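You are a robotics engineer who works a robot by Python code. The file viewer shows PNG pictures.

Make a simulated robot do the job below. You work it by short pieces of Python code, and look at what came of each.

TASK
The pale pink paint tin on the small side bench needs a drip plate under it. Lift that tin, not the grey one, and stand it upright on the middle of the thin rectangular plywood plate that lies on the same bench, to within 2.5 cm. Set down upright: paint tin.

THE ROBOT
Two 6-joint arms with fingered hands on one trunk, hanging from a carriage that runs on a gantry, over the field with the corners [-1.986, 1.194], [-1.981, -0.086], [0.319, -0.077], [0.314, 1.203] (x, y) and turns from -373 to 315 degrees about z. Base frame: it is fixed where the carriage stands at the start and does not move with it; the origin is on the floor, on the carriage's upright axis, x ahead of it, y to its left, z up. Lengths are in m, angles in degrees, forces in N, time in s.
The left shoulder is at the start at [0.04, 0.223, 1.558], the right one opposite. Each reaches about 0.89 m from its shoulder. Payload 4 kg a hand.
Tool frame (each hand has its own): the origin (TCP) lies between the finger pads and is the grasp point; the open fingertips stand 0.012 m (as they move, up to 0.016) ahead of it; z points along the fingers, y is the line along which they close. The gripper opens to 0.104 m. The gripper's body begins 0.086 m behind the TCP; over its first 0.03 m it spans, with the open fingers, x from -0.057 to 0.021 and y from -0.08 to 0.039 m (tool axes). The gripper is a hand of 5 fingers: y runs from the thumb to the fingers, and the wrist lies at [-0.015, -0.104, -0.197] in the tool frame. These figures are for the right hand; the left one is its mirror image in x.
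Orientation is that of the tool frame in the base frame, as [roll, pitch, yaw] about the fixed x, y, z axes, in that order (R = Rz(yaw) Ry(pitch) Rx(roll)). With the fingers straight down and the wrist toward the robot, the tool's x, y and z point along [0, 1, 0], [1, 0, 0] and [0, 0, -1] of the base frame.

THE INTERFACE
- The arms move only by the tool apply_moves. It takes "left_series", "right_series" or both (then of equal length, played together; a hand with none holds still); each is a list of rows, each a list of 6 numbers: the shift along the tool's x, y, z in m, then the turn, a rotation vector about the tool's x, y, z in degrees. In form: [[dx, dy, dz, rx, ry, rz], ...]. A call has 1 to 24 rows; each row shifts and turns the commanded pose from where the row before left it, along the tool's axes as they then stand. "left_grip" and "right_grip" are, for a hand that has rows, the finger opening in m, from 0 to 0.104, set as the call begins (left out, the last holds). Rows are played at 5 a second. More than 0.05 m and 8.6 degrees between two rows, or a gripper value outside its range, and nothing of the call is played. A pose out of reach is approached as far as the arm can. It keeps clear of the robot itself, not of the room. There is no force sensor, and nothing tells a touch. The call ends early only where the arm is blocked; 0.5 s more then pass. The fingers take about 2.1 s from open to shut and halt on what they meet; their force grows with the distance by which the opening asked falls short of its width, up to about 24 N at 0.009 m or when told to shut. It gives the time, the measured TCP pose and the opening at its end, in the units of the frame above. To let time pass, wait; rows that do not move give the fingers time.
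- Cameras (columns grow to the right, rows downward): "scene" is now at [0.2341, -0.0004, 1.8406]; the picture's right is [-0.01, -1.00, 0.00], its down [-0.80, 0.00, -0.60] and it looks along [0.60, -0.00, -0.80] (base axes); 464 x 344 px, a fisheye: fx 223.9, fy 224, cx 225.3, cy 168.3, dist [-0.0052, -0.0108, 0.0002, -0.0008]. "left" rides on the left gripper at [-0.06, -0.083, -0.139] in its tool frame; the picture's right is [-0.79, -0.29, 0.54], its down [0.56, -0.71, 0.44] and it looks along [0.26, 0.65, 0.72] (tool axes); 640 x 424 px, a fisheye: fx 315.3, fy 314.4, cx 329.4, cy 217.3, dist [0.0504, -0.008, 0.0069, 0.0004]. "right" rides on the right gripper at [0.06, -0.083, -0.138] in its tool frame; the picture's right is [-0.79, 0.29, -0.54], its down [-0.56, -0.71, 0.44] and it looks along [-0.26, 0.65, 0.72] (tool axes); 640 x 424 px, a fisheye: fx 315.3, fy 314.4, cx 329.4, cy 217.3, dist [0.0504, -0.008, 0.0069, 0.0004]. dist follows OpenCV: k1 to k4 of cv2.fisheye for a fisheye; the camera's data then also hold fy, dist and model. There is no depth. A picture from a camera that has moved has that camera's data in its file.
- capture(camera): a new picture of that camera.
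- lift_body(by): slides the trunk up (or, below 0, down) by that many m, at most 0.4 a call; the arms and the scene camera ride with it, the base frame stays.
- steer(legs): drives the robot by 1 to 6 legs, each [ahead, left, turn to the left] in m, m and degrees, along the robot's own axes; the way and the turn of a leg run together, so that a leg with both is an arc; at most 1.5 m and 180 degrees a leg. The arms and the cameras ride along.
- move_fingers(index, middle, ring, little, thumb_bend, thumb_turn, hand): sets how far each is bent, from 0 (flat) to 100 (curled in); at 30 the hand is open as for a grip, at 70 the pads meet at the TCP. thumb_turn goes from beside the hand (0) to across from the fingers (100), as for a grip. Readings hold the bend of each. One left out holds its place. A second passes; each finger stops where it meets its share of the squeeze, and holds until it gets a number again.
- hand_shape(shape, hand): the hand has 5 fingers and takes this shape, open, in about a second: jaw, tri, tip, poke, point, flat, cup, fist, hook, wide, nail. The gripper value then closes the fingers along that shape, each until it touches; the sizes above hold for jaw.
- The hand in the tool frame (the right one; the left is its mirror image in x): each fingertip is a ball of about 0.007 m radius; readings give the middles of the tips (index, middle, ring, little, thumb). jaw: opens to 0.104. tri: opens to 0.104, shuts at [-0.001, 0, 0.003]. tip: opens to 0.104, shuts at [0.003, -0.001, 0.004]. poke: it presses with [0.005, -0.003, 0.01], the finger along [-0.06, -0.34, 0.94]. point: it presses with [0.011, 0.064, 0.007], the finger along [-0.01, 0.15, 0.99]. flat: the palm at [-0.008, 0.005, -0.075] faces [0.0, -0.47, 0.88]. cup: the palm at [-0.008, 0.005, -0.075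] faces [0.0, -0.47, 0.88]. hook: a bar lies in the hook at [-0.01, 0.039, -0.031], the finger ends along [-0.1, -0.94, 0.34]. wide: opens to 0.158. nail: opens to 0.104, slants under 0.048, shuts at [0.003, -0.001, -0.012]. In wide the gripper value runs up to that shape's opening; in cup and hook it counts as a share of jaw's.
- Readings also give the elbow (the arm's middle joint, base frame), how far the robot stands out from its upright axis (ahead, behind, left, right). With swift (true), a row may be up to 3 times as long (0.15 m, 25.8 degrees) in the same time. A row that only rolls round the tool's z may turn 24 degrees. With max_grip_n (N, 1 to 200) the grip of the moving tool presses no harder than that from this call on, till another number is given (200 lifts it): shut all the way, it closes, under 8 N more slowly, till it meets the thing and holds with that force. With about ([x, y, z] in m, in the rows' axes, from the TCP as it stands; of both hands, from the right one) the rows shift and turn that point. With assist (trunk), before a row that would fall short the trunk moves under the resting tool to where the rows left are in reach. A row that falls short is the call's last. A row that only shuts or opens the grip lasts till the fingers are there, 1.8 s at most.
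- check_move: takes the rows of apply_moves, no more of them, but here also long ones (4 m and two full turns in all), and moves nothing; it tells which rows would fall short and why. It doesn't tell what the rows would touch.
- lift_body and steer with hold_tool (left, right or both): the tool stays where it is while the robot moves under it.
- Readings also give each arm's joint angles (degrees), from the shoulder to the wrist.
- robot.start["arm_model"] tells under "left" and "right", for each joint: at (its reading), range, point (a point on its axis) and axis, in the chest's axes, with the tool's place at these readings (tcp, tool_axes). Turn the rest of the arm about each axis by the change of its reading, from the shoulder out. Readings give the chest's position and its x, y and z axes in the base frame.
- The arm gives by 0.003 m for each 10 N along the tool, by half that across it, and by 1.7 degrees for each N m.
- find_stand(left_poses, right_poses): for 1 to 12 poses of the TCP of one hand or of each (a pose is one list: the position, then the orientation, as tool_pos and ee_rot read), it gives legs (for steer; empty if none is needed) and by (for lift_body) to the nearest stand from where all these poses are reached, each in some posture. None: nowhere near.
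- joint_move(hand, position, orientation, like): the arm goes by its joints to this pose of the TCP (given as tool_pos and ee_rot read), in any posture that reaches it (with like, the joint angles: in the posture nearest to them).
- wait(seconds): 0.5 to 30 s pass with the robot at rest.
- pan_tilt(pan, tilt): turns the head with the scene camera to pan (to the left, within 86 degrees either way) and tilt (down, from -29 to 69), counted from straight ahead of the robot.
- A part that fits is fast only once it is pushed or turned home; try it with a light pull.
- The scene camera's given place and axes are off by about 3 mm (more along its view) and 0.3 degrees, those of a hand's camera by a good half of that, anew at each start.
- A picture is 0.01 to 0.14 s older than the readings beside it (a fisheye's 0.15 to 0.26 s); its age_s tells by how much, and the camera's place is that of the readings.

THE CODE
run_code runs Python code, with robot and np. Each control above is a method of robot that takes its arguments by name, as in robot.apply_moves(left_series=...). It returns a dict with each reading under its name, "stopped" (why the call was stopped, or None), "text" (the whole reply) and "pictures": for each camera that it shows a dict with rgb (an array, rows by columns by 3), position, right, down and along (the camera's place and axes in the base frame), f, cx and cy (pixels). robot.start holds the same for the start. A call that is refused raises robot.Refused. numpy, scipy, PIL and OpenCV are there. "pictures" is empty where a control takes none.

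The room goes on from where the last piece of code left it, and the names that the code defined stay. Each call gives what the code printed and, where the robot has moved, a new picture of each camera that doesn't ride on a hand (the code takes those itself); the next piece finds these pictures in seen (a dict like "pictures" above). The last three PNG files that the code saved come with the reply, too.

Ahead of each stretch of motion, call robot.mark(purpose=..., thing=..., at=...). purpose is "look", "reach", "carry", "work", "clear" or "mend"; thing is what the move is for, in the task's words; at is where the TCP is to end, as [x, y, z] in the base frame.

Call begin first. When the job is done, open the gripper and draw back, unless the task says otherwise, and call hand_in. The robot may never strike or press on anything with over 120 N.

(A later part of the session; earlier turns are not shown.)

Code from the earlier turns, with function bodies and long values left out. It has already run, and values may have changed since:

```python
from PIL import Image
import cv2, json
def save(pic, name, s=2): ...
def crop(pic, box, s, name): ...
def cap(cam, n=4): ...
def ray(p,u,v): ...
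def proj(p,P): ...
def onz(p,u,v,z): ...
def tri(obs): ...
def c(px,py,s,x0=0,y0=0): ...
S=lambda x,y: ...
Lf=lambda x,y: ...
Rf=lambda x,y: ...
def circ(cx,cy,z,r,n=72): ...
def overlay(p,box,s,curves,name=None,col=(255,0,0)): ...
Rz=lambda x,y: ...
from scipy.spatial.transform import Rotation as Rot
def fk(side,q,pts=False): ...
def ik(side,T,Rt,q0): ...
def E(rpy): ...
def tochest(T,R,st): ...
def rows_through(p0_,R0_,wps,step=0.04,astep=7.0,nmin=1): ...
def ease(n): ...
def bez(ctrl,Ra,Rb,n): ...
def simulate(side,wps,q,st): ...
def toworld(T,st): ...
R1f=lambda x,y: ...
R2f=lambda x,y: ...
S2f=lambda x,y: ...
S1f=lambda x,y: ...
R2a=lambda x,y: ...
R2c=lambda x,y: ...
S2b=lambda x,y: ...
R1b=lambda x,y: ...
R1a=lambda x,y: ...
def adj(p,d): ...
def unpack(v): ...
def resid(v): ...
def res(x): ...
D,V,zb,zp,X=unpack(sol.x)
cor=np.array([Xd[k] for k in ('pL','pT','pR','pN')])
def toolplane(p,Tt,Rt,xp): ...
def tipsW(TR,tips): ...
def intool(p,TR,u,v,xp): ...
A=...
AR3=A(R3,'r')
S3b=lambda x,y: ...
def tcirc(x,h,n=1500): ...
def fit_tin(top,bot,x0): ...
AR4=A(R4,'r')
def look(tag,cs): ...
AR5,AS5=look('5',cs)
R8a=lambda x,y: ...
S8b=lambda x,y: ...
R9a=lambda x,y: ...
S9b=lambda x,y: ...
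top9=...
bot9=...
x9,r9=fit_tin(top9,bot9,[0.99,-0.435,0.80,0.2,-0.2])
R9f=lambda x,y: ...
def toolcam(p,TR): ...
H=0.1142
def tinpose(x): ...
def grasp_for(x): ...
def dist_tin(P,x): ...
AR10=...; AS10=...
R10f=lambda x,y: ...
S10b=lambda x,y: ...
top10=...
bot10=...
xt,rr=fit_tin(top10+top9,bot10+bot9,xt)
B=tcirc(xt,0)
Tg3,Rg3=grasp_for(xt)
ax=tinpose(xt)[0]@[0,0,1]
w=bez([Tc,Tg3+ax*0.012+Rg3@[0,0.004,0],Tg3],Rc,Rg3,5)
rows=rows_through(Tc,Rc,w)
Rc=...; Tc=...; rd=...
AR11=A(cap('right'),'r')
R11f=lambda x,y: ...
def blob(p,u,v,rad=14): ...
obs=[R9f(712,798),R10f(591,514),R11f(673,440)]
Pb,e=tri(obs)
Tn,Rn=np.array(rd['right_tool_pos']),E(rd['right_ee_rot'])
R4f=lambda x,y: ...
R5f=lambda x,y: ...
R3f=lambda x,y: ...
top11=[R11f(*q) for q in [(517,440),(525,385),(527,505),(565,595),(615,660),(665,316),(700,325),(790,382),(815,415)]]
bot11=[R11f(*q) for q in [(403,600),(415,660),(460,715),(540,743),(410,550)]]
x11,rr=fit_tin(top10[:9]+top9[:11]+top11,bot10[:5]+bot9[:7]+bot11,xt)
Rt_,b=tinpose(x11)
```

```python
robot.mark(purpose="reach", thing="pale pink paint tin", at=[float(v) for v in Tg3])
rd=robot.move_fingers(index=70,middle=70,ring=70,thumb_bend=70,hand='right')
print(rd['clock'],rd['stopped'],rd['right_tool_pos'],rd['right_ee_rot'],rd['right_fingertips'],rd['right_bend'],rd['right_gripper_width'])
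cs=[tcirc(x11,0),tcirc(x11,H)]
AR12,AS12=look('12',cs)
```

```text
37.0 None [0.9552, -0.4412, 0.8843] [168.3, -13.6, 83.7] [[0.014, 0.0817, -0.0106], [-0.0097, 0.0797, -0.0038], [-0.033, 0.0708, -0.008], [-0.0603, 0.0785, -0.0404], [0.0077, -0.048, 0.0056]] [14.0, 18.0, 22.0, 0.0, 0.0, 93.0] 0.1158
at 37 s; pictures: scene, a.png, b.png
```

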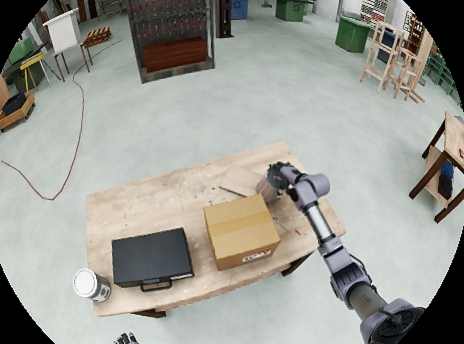

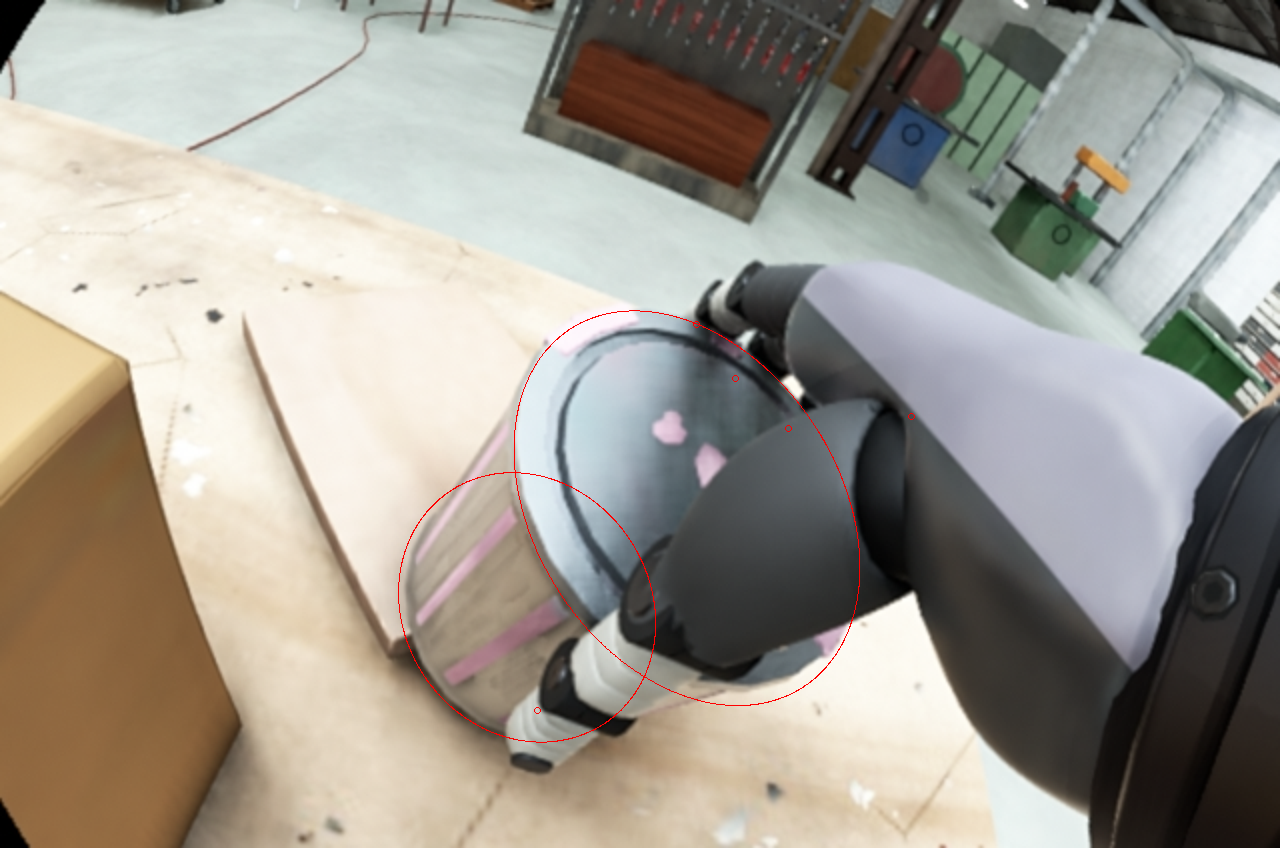

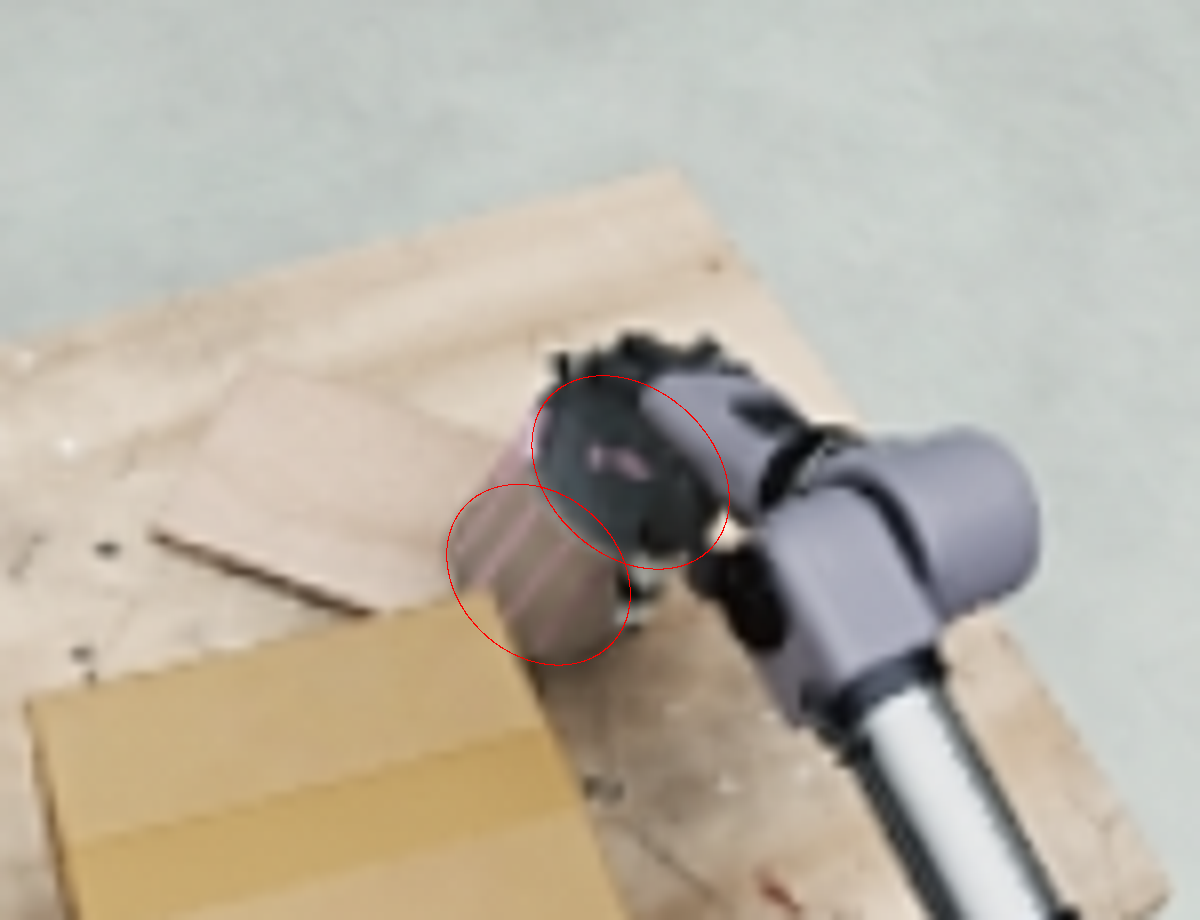

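```python
AR12=A(cap('right'),'r'); AS12=A(cap('scene',6),'s')
crop(AR12,(185,140,440,395),4,'a.png')
im=AR12['rgb'][125:345,105:290].astype(float); im=np.clip((im-185)*3.6,0,255).astype(np.uint8)
Image.fromarray(im).resize((185*5,220*5),Image.BICUBIC).save('b.png')
overlay(AS12,(210,155,300,210),14,[np.vstack([cor,cor[:1]])],'c.png')
```

```text
at 37 s; pictures: a.png, b.png, c.png
```

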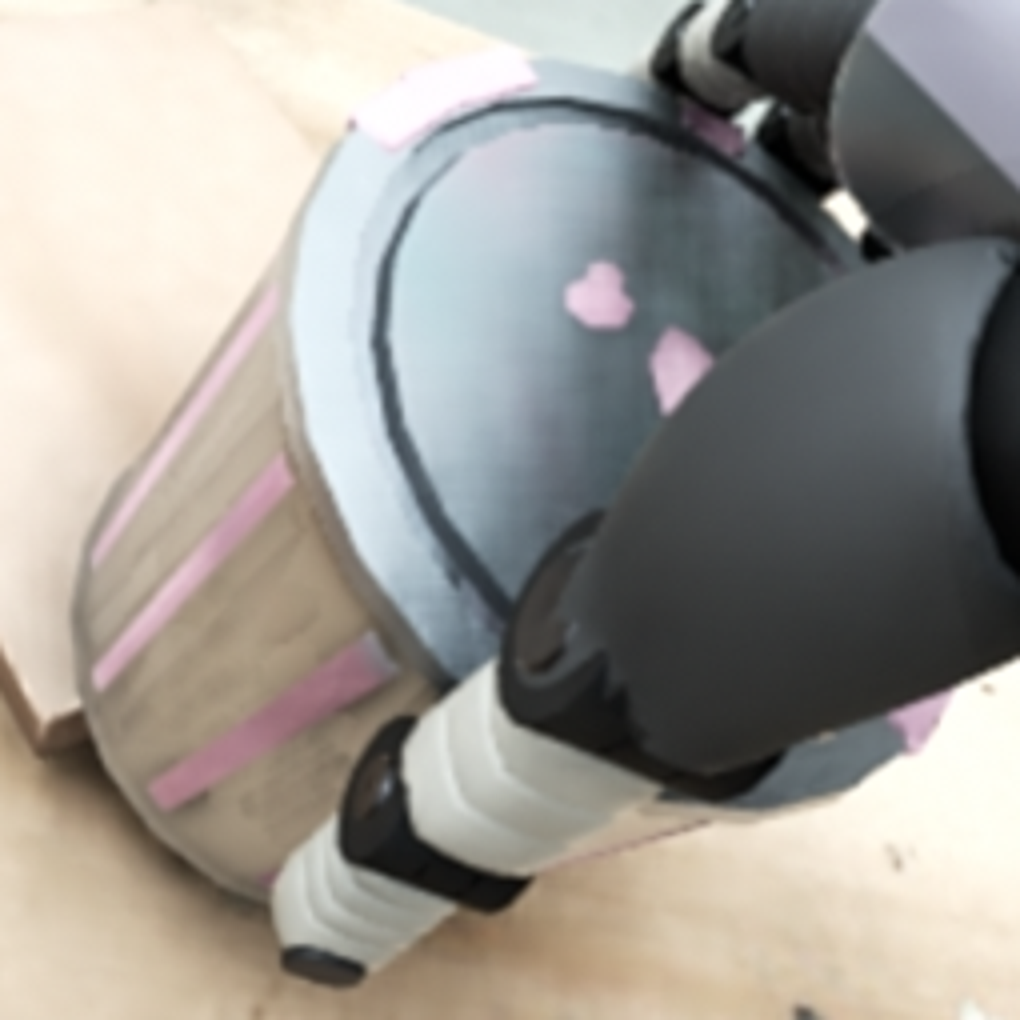

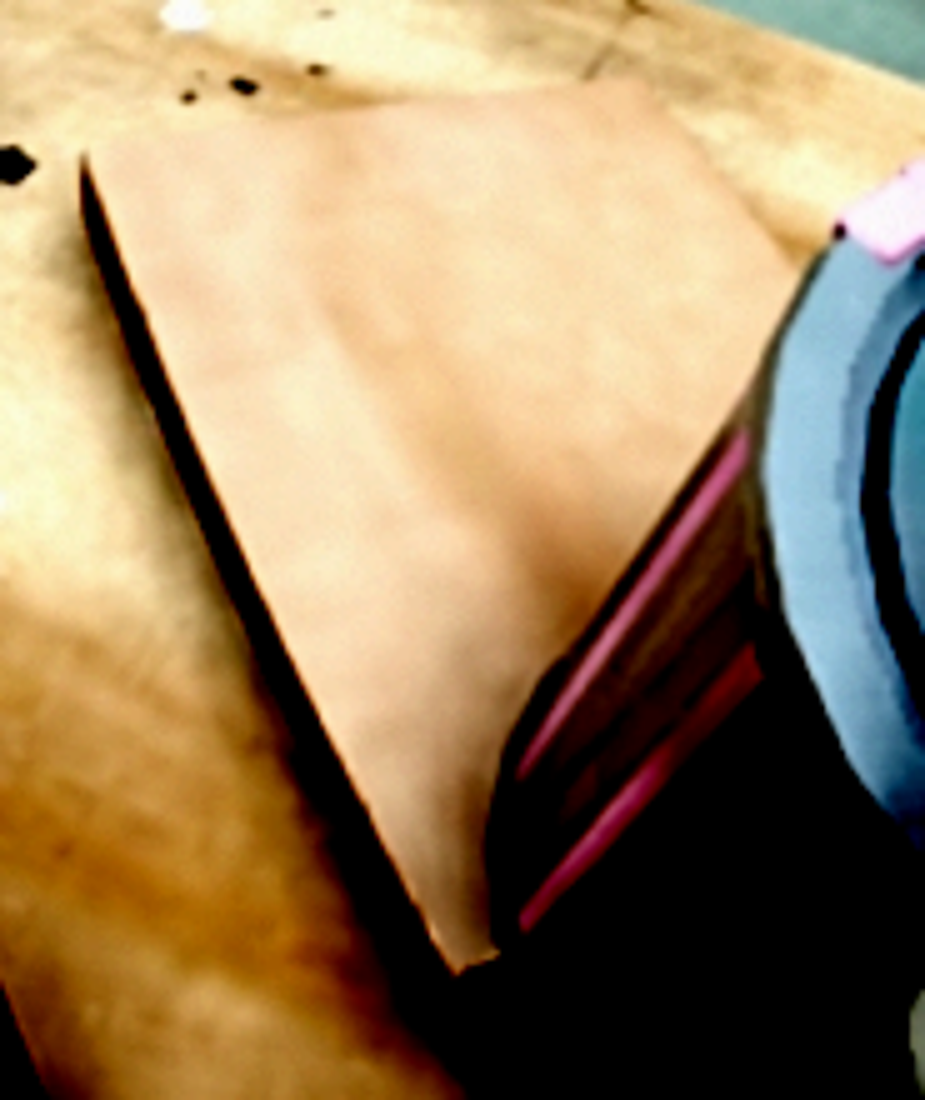

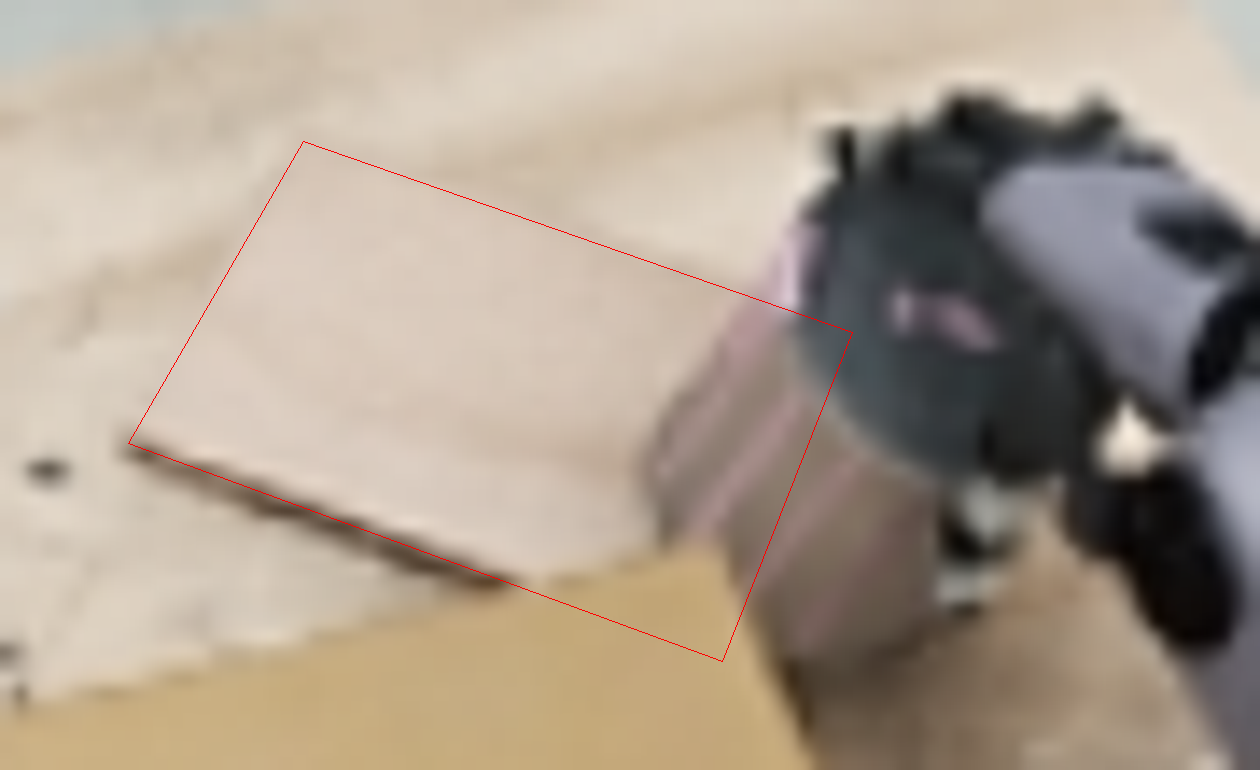

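```python
R12a=lambda x,y:(AR12,)+c(x,y,4,185,140)
R12b=lambda x,y:(AR12,)+c(x,y,5,105,125)
S12c=lambda x,y:(AS12,)+c(x,y,14,210,155)
pc=np.array([onz(*R12b(*q),0.799) for q in [(83,145),(637,76),(457,975)]]); print(pc, onz(*R12b(10,165),zb))
pmid=(pc[1]+pc[2])[:2]/2; print('plate mid',pmid)
top12=[R12a(*q) for q in [(300,215),(286,320),(300,430),(355,555),(440,680),(560,60),(640,75),(855,235),(750,810),(850,785),(345,130)]]+[S12c(*q) for q in [(785,280),(810,380),(880,455),(820,200)]]
bot12=[R12a(*q) for q in [(115,490),(73,600),(85,715),(150,825),(230,890)]]+[S12c(*q) for q in [(645,470),(820,668),(900,635)]]
x12,rr=fit_tin(top12,bot12,x11); print(x12[:3],np.degrees(x12[3:]),np.round(rr,1))
B=tcirc(x12,0); print('lowest',B[B[:,2].argmin()])
Tn,Rn=np.array(rd['right_tool_pos']),E(rd['right_ee_rot']); Rt_,b=tinpose(x12)
print('lid in tool',Rn.T@(b+Rt_@[0,0,H]-Tn),'axis in tool',Rn.T@(Rt_@[0,0,-1]))
base_t=Rn.T@(b-Tn); Rrel=Rt_.T@Rn     # tin base in tool frame; hand orientation when the tin is upright
zp0=0.7985
b0=Tc+Rc@base_t; rv=np.array([x12[3],x12[4],0]); Rc_up=Rt_.T@Rc
plan=[(0.00,0.005,0.15),(0.00,0.010,0.45),(0.05,0.012,0.78),(0.20,0.012,1),(0.45,0.012,1),(0.72,0.012,1),(0.92,0.011,1),(1,0.008,1),(1,0.004,1),(1,0.001,1)]
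w=[]
for s,h,k in plan:
    Rk=Rot.from_rotvec(rv*(1-k)).as_matrix(); bb=np.array([*(b0[:2]+(pmid-b0[:2])*s),zp0+h]); Rh=Rk@Rc_up
    w.append((bb-Rh@base_t,Rh)); low=(circ(0,0,0,0.056)@Rk.T+bb)[:,2].min(); print(bb,round(low,4),w[-1][0])
rows=rows_through(Tc,Rc,w); print(np.round(rows,3)); print(robot.check_move(right_series=rows)['text'])
```

```text
[[ 1.0912 -0.2377  0.799 ]
 [ 1.1883 -0.3337  0.799 ]
 [ 0.9514 -0.3808  0.799 ]] [ 1.0953 -0.2148  0.7823]
plate mid [ 1.0699 -0.3572]
[ 0.9887 -0.4313  0.7978] [10.2697 -9.616 ] [0.6 0.7 0.1 0.2 2.  0.3 1.2 0.9 1.1 1.3 0.2 0.5 0.2 0.  0.6 0.9 0.1 0.6
 0.4 0.6 0.1 0.2 1.3]
lowest [ 0.9517 -0.4709  0.7842]
lid in tool [-0.0027  0.0204 -0.022 ] axis in tool [-0.0389 -0.0578  0.9976]
[ 0.9888 -0.4316  0.8035] 0.7919 [ 0.9577 -0.4392  0.8911]
[ 0.9888 -0.4316  0.8085] 0.801 [ 0.9621 -0.4345  0.8978]
[ 0.9929 -0.4279  0.8105] 0.8075 [ 0.9712 -0.4254  0.9012]
[ 1.005  -0.4167  0.8105] 0.8105 [ 0.9867 -0.4107  0.9017]
[ 1.0253 -0.3981  0.8105] 0.8105 [ 1.007  -0.3921  0.9017]
[ 1.0472 -0.3781  0.8105] 0.8105 [ 1.0288 -0.372   0.9017]
[ 1.0634 -0.3632  0.8095] 0.8095 [ 1.045  -0.3571  0.9007]
[ 1.0699 -0.3572  0.8065] 0.8065 [ 1.0515 -0.3512  0.8977]
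[ 1.0699 -0.3572  0.8025] 0.8025 [ 1.0515 -0.3512  0.8937]
[ 1.0699 -0.3572  0.7995] 0.7995 [ 1.0515 -0.3512  0.8907]
[[ 0.004  0.003 -0.006  1.225 -1.718 -0.049]
 [ 0.007  0.005 -0.005  2.449 -3.436 -0.097]
 [ 0.01   0.008 -0.001  2.694 -3.78  -0.107]
 [ 0.017  0.013  0.002  1.796 -2.52  -0.071]
 [ 0.021  0.018  0.002  0.     0.     0.   ]
 [ 0.023  0.019  0.002  0.     0.     0.   ]
 [ 0.017  0.014  0.002  0.     0.     0.   ]
 [ 0.007  0.005  0.004  0.     0.     0.   ]
 [-0.    -0.     0.004  0.     0.     0.   ]
 [-0.    -0.     0.003  0.     0.     0.   ]]
every row is in reach
right fingertips at the last pose, as now bent (base frame): [[1.133, -0.349, 0.907], [1.129, -0.372, 0.899], [1.116, -0.393, 0.902], [1.118, -0.422, 0.933], [1.005, -0.337, 0.884]]
at 37 s; pictures: scene
```

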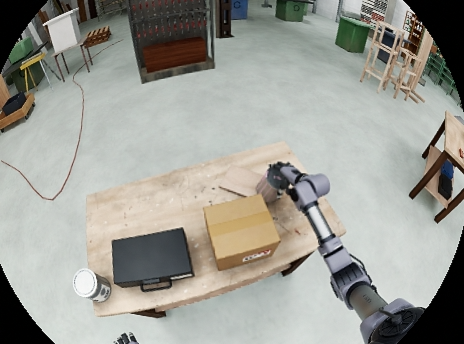

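```python
robot.mark(purpose="carry", thing="pale pink paint tin", at=[float(v) for v in w[-1][0]])
rd=robot.apply_moves(right_series=rows); Tc,Rc=w[-1]
print(rd['clock'],rd['stopped'],Tc,Rot.from_matrix(Rc).as_euler('xyz',degrees=True),rd['right_tool_pos'],rd['right_ee_rot'],rd['right_fingertips'],rd['right_bend'],rd['right_gripper_width'])
cor2=np.array([pc[0],pc[1],pc[1]+pc[2]-pc[0],pc[2]])
xg=np.array([*pmid,0.7985,0,0]); cs=[tcirc(xg,0),tcirc(xg,H),np.vstack([cor2,cor2[:1]])]
AR13,AS13=look('13',cs)
```

```text
39.3 None [ 1.0515 -0.3512  0.8907] [176.7757  -2.2522  82.3856] [1.0516, -0.3515, 0.8955] [176.8, -2.6, 82.6] [[0.0136, 0.0785, -0.0102], [-0.0099, 0.0783, -0.0029], [-0.0309, 0.0698, -0.0071], [-0.0603, 0.0785, -0.0404], [0.0055, -0.0501, 0.0036]] [17.0, 19.0, 23.0, 0.0, 1.0, 95.0] 0.1147
at 39 s; pictures: scene, a.png, b.png
```

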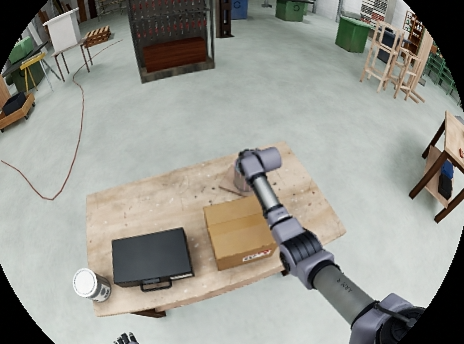

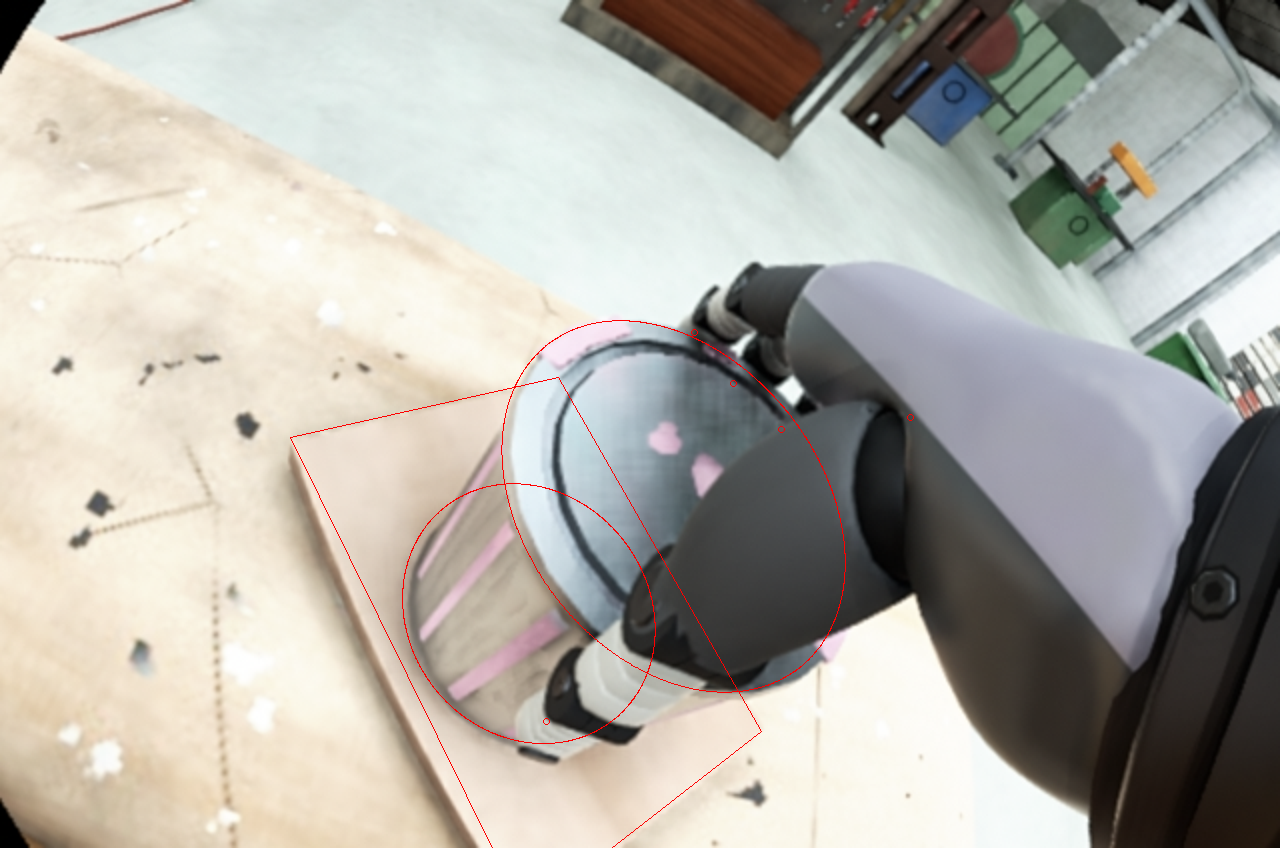

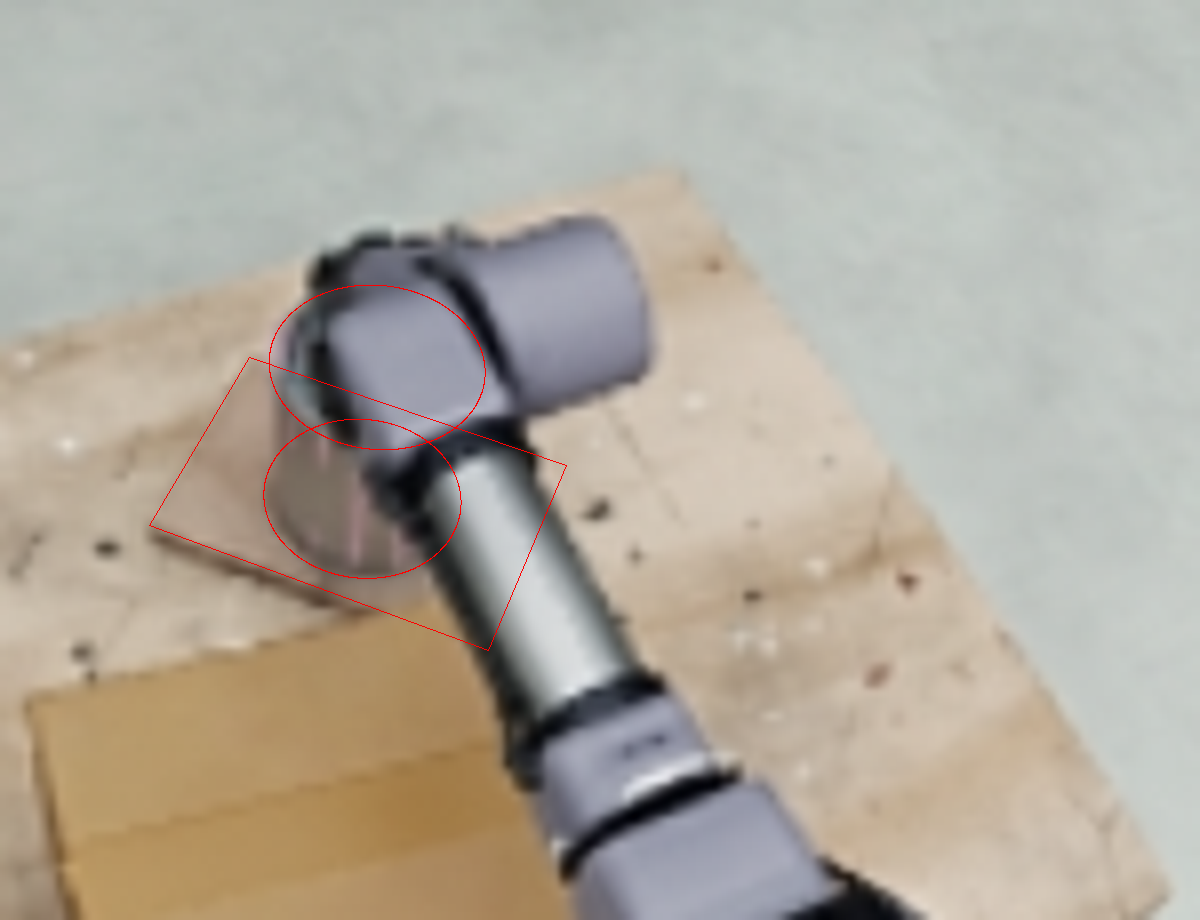

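```python
robot.mark(purpose="clear", thing="pale pink paint tin", at=[0.90,-0.46,1.03])
rd=robot.move_fingers(index=7,middle=9,ring=7,thumb_bend=3,hand='right')
print(rd['clock'],rd['stopped'],rd['right_tool_pos'],rd['right_ee_rot'],rd['right_fingertips'],rd['right_bend'],rd['right_gripper_width'])
AR14,AS14=look('14',cs)
```

```text
40.6 None [1.0515, -0.3513, 0.8927] [177.0, -2.3, 82.5] [[0.0139, 0.0886, -0.0152], [-0.0093, 0.0931, -0.0076], [-0.0336, 0.0894, -0.0158], [-0.0603, 0.0785, -0.0404], [0.0018, -0.078, -0.0071]] [8.0, 9.0, 8.0, 0.0, 11.0, 95.0] 0.1511
at 41 s; pictures: scene, a.png, b.png
```

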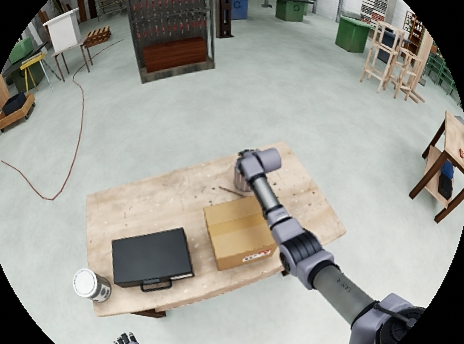

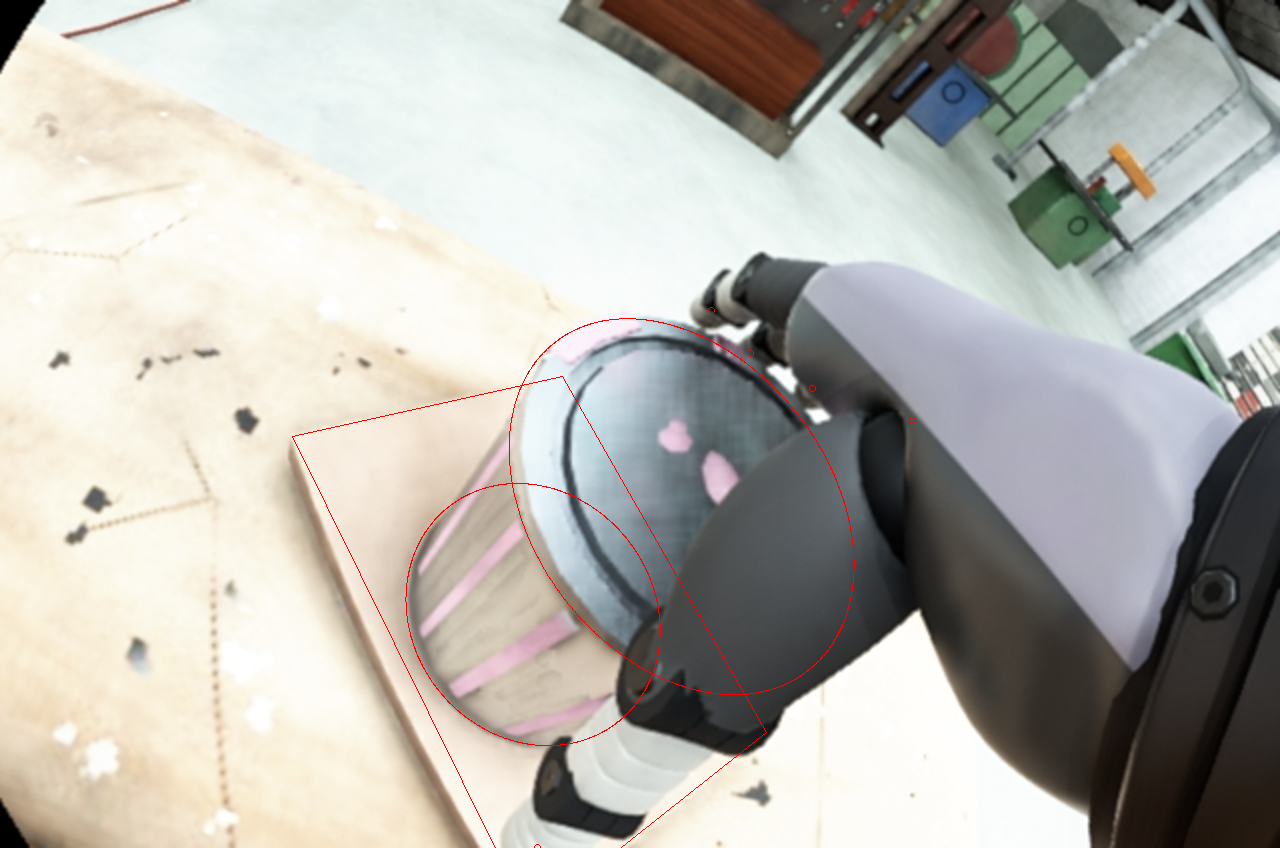

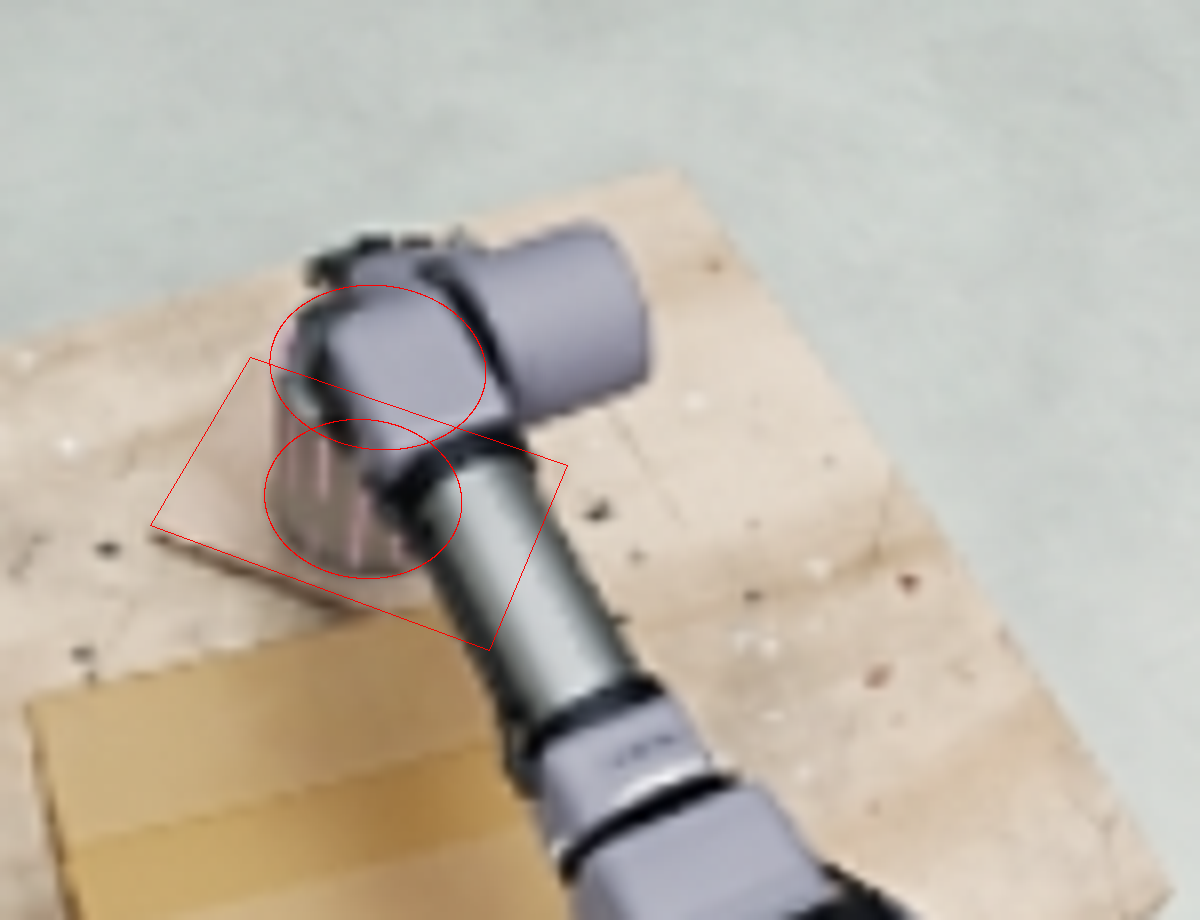

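```python
Te=np.array([0.90,-0.46,1.03])
w=bez([Tc,Tc+[0.004,0,0.09],Tc+[-0.02,-0.015,0.14],Te],Rc,E([180,0,82.4]),11)
print(np.array([q for q,_ in w]))
rows=rows_through(Tc,Rc,w); ck=robot.check_move(right_series=rows)['text']; print(ck)
if 'every row is in reach' in ck:
    robot.mark(purpose="clear", thing="pale pink paint tin", at=[float(v) for v in Te])
    rd=robot.apply_moves(right_series=rows); Tc,Rc=w[-1]
    print(rd['clock'],rd['stopped'],rd['right_tool_pos'],rd['right_ee_rot'],rd['right_gripper_width'])
    AR15=A(cap('right'),'r'); AS15=A(cap('scene',6),'s')
    overlay(AR15,(110,110,330,320),5,cs,'a.png'); overlay(AS15,(205,145,290,210),14,cs,'b.png'); save(AS15,'c.png',3)
```

```text
[[ 1.0519 -0.3513  0.906 ]
 [ 1.0513 -0.3523  0.9265]
 [ 1.0479 -0.3551  0.9514]
 [ 1.0384 -0.362   0.9777]
 [ 1.0208 -0.3745  1.    ]
 [ 0.9976 -0.3908  1.0147]
 [ 0.9731 -0.4081  1.023 ]
 [ 0.9497 -0.4246  1.0273]
 [ 0.9292 -0.4392  1.0292]
 [ 0.9124 -0.4511  1.0299]
 [ 0.9    -0.46    1.03  ]]
every row is in reach
right fingertips at the last pose, as now bent (base frame): [[0.989, -0.458, 1.046], [0.991, -0.482, 1.038], [0.983, -0.505, 1.046], [0.969, -0.53, 1.07], [0.823, -0.448, 1.037]]
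43.3 None [0.898, -0.4584, 1.0309] [-179.9, 0.3, 82.4] 0.1519
at 43 s; pictures: scene, a.png, b.png, c.png
```

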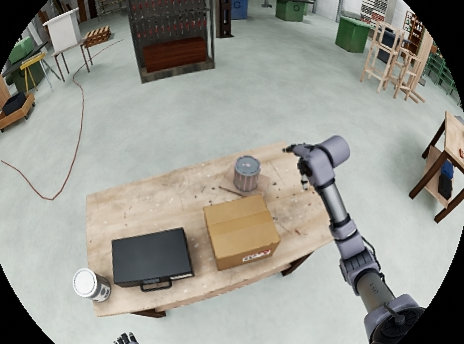

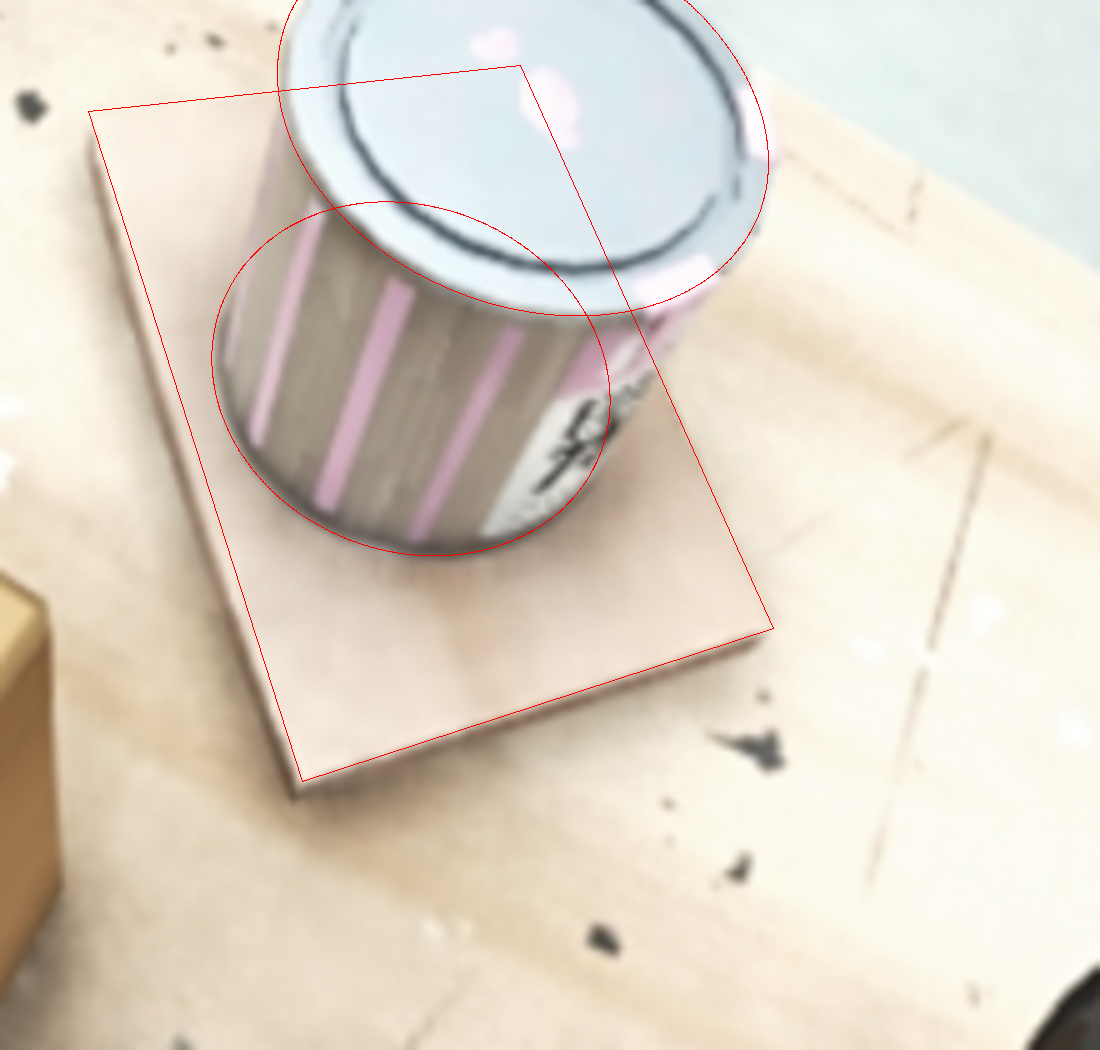

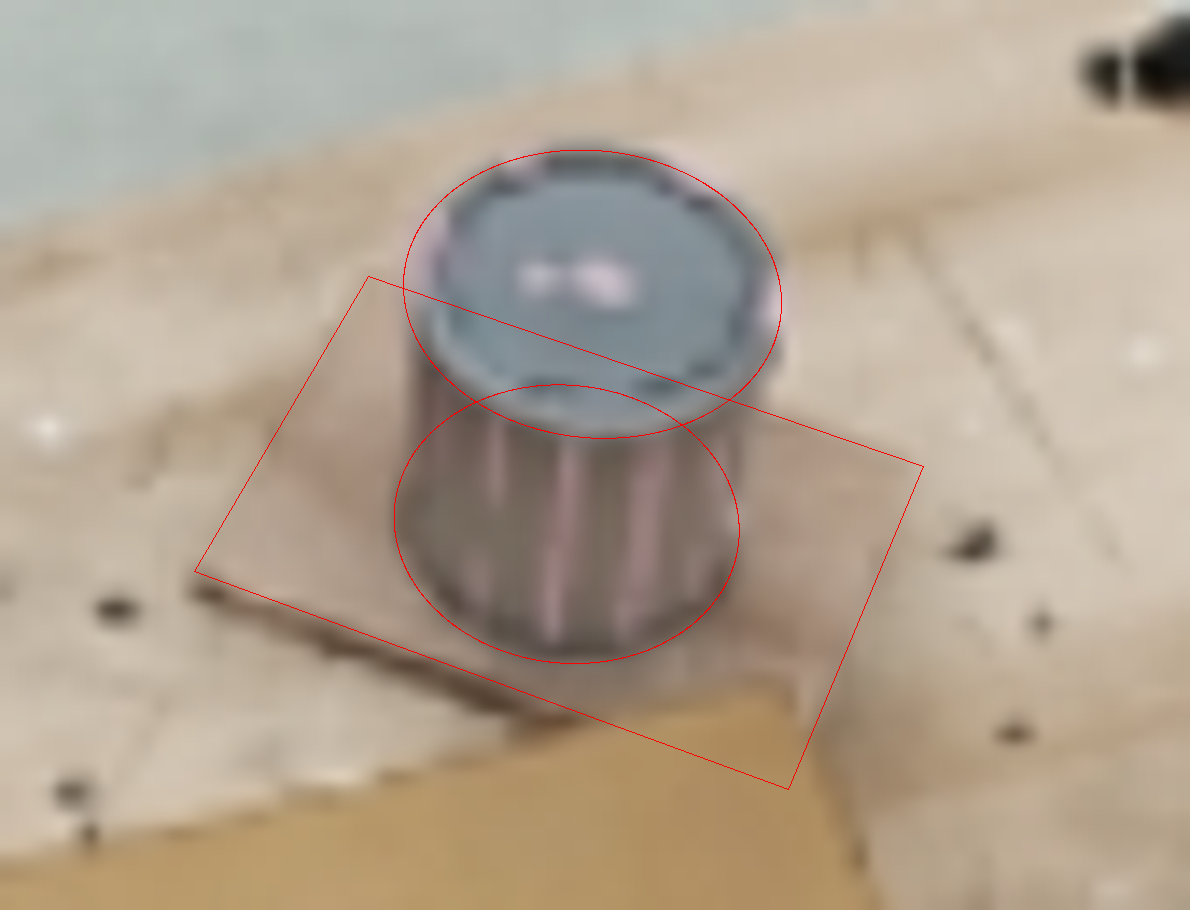

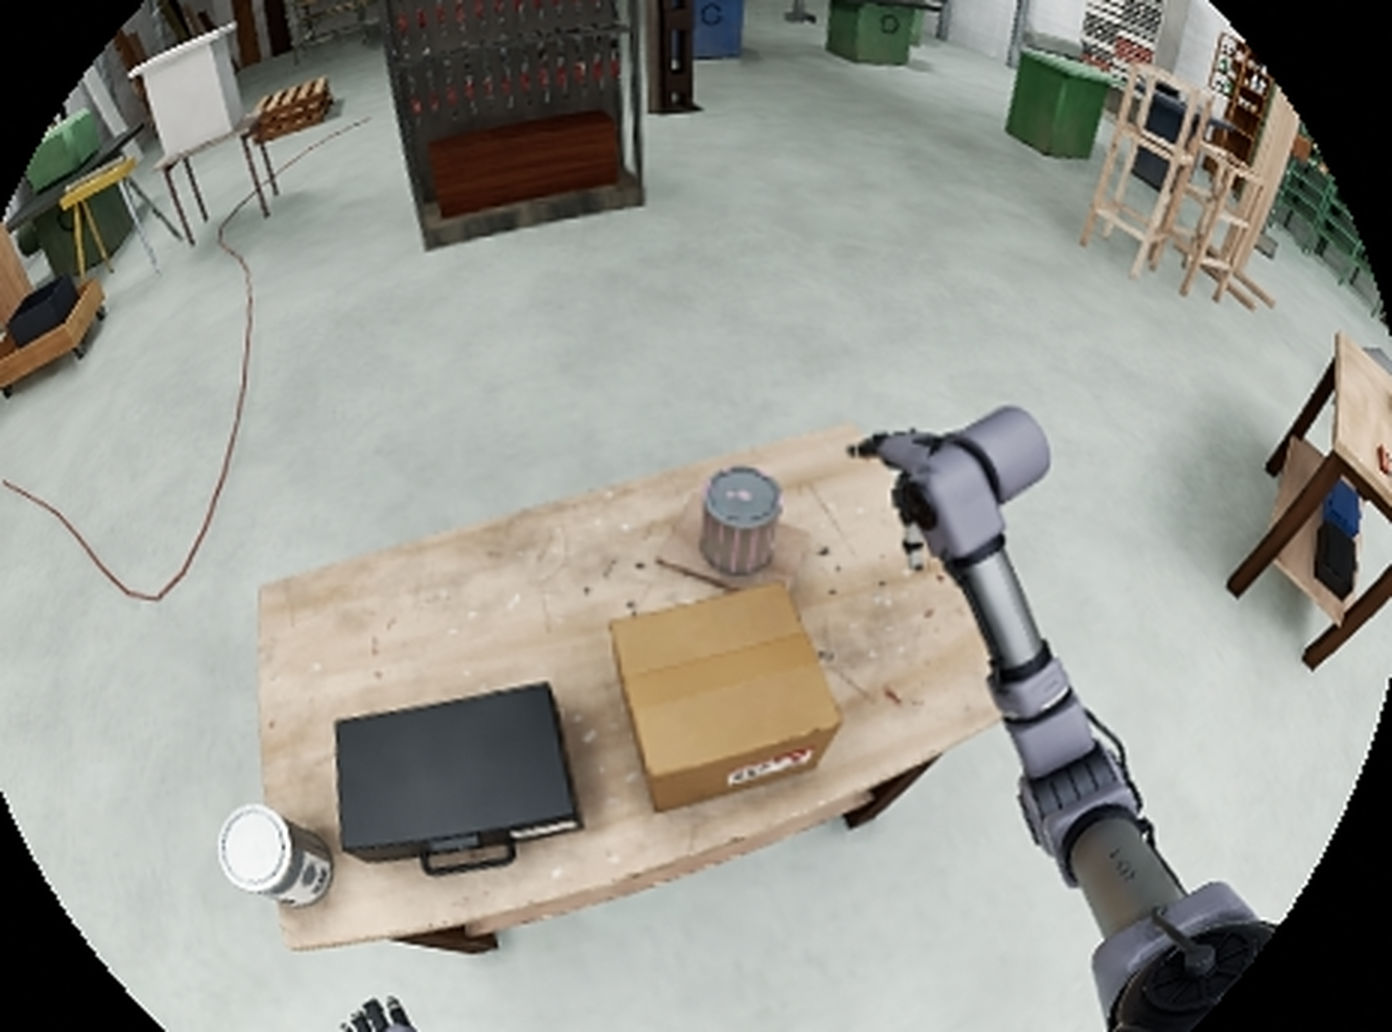

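Request:
hand_in()

```text
Handed in.
```

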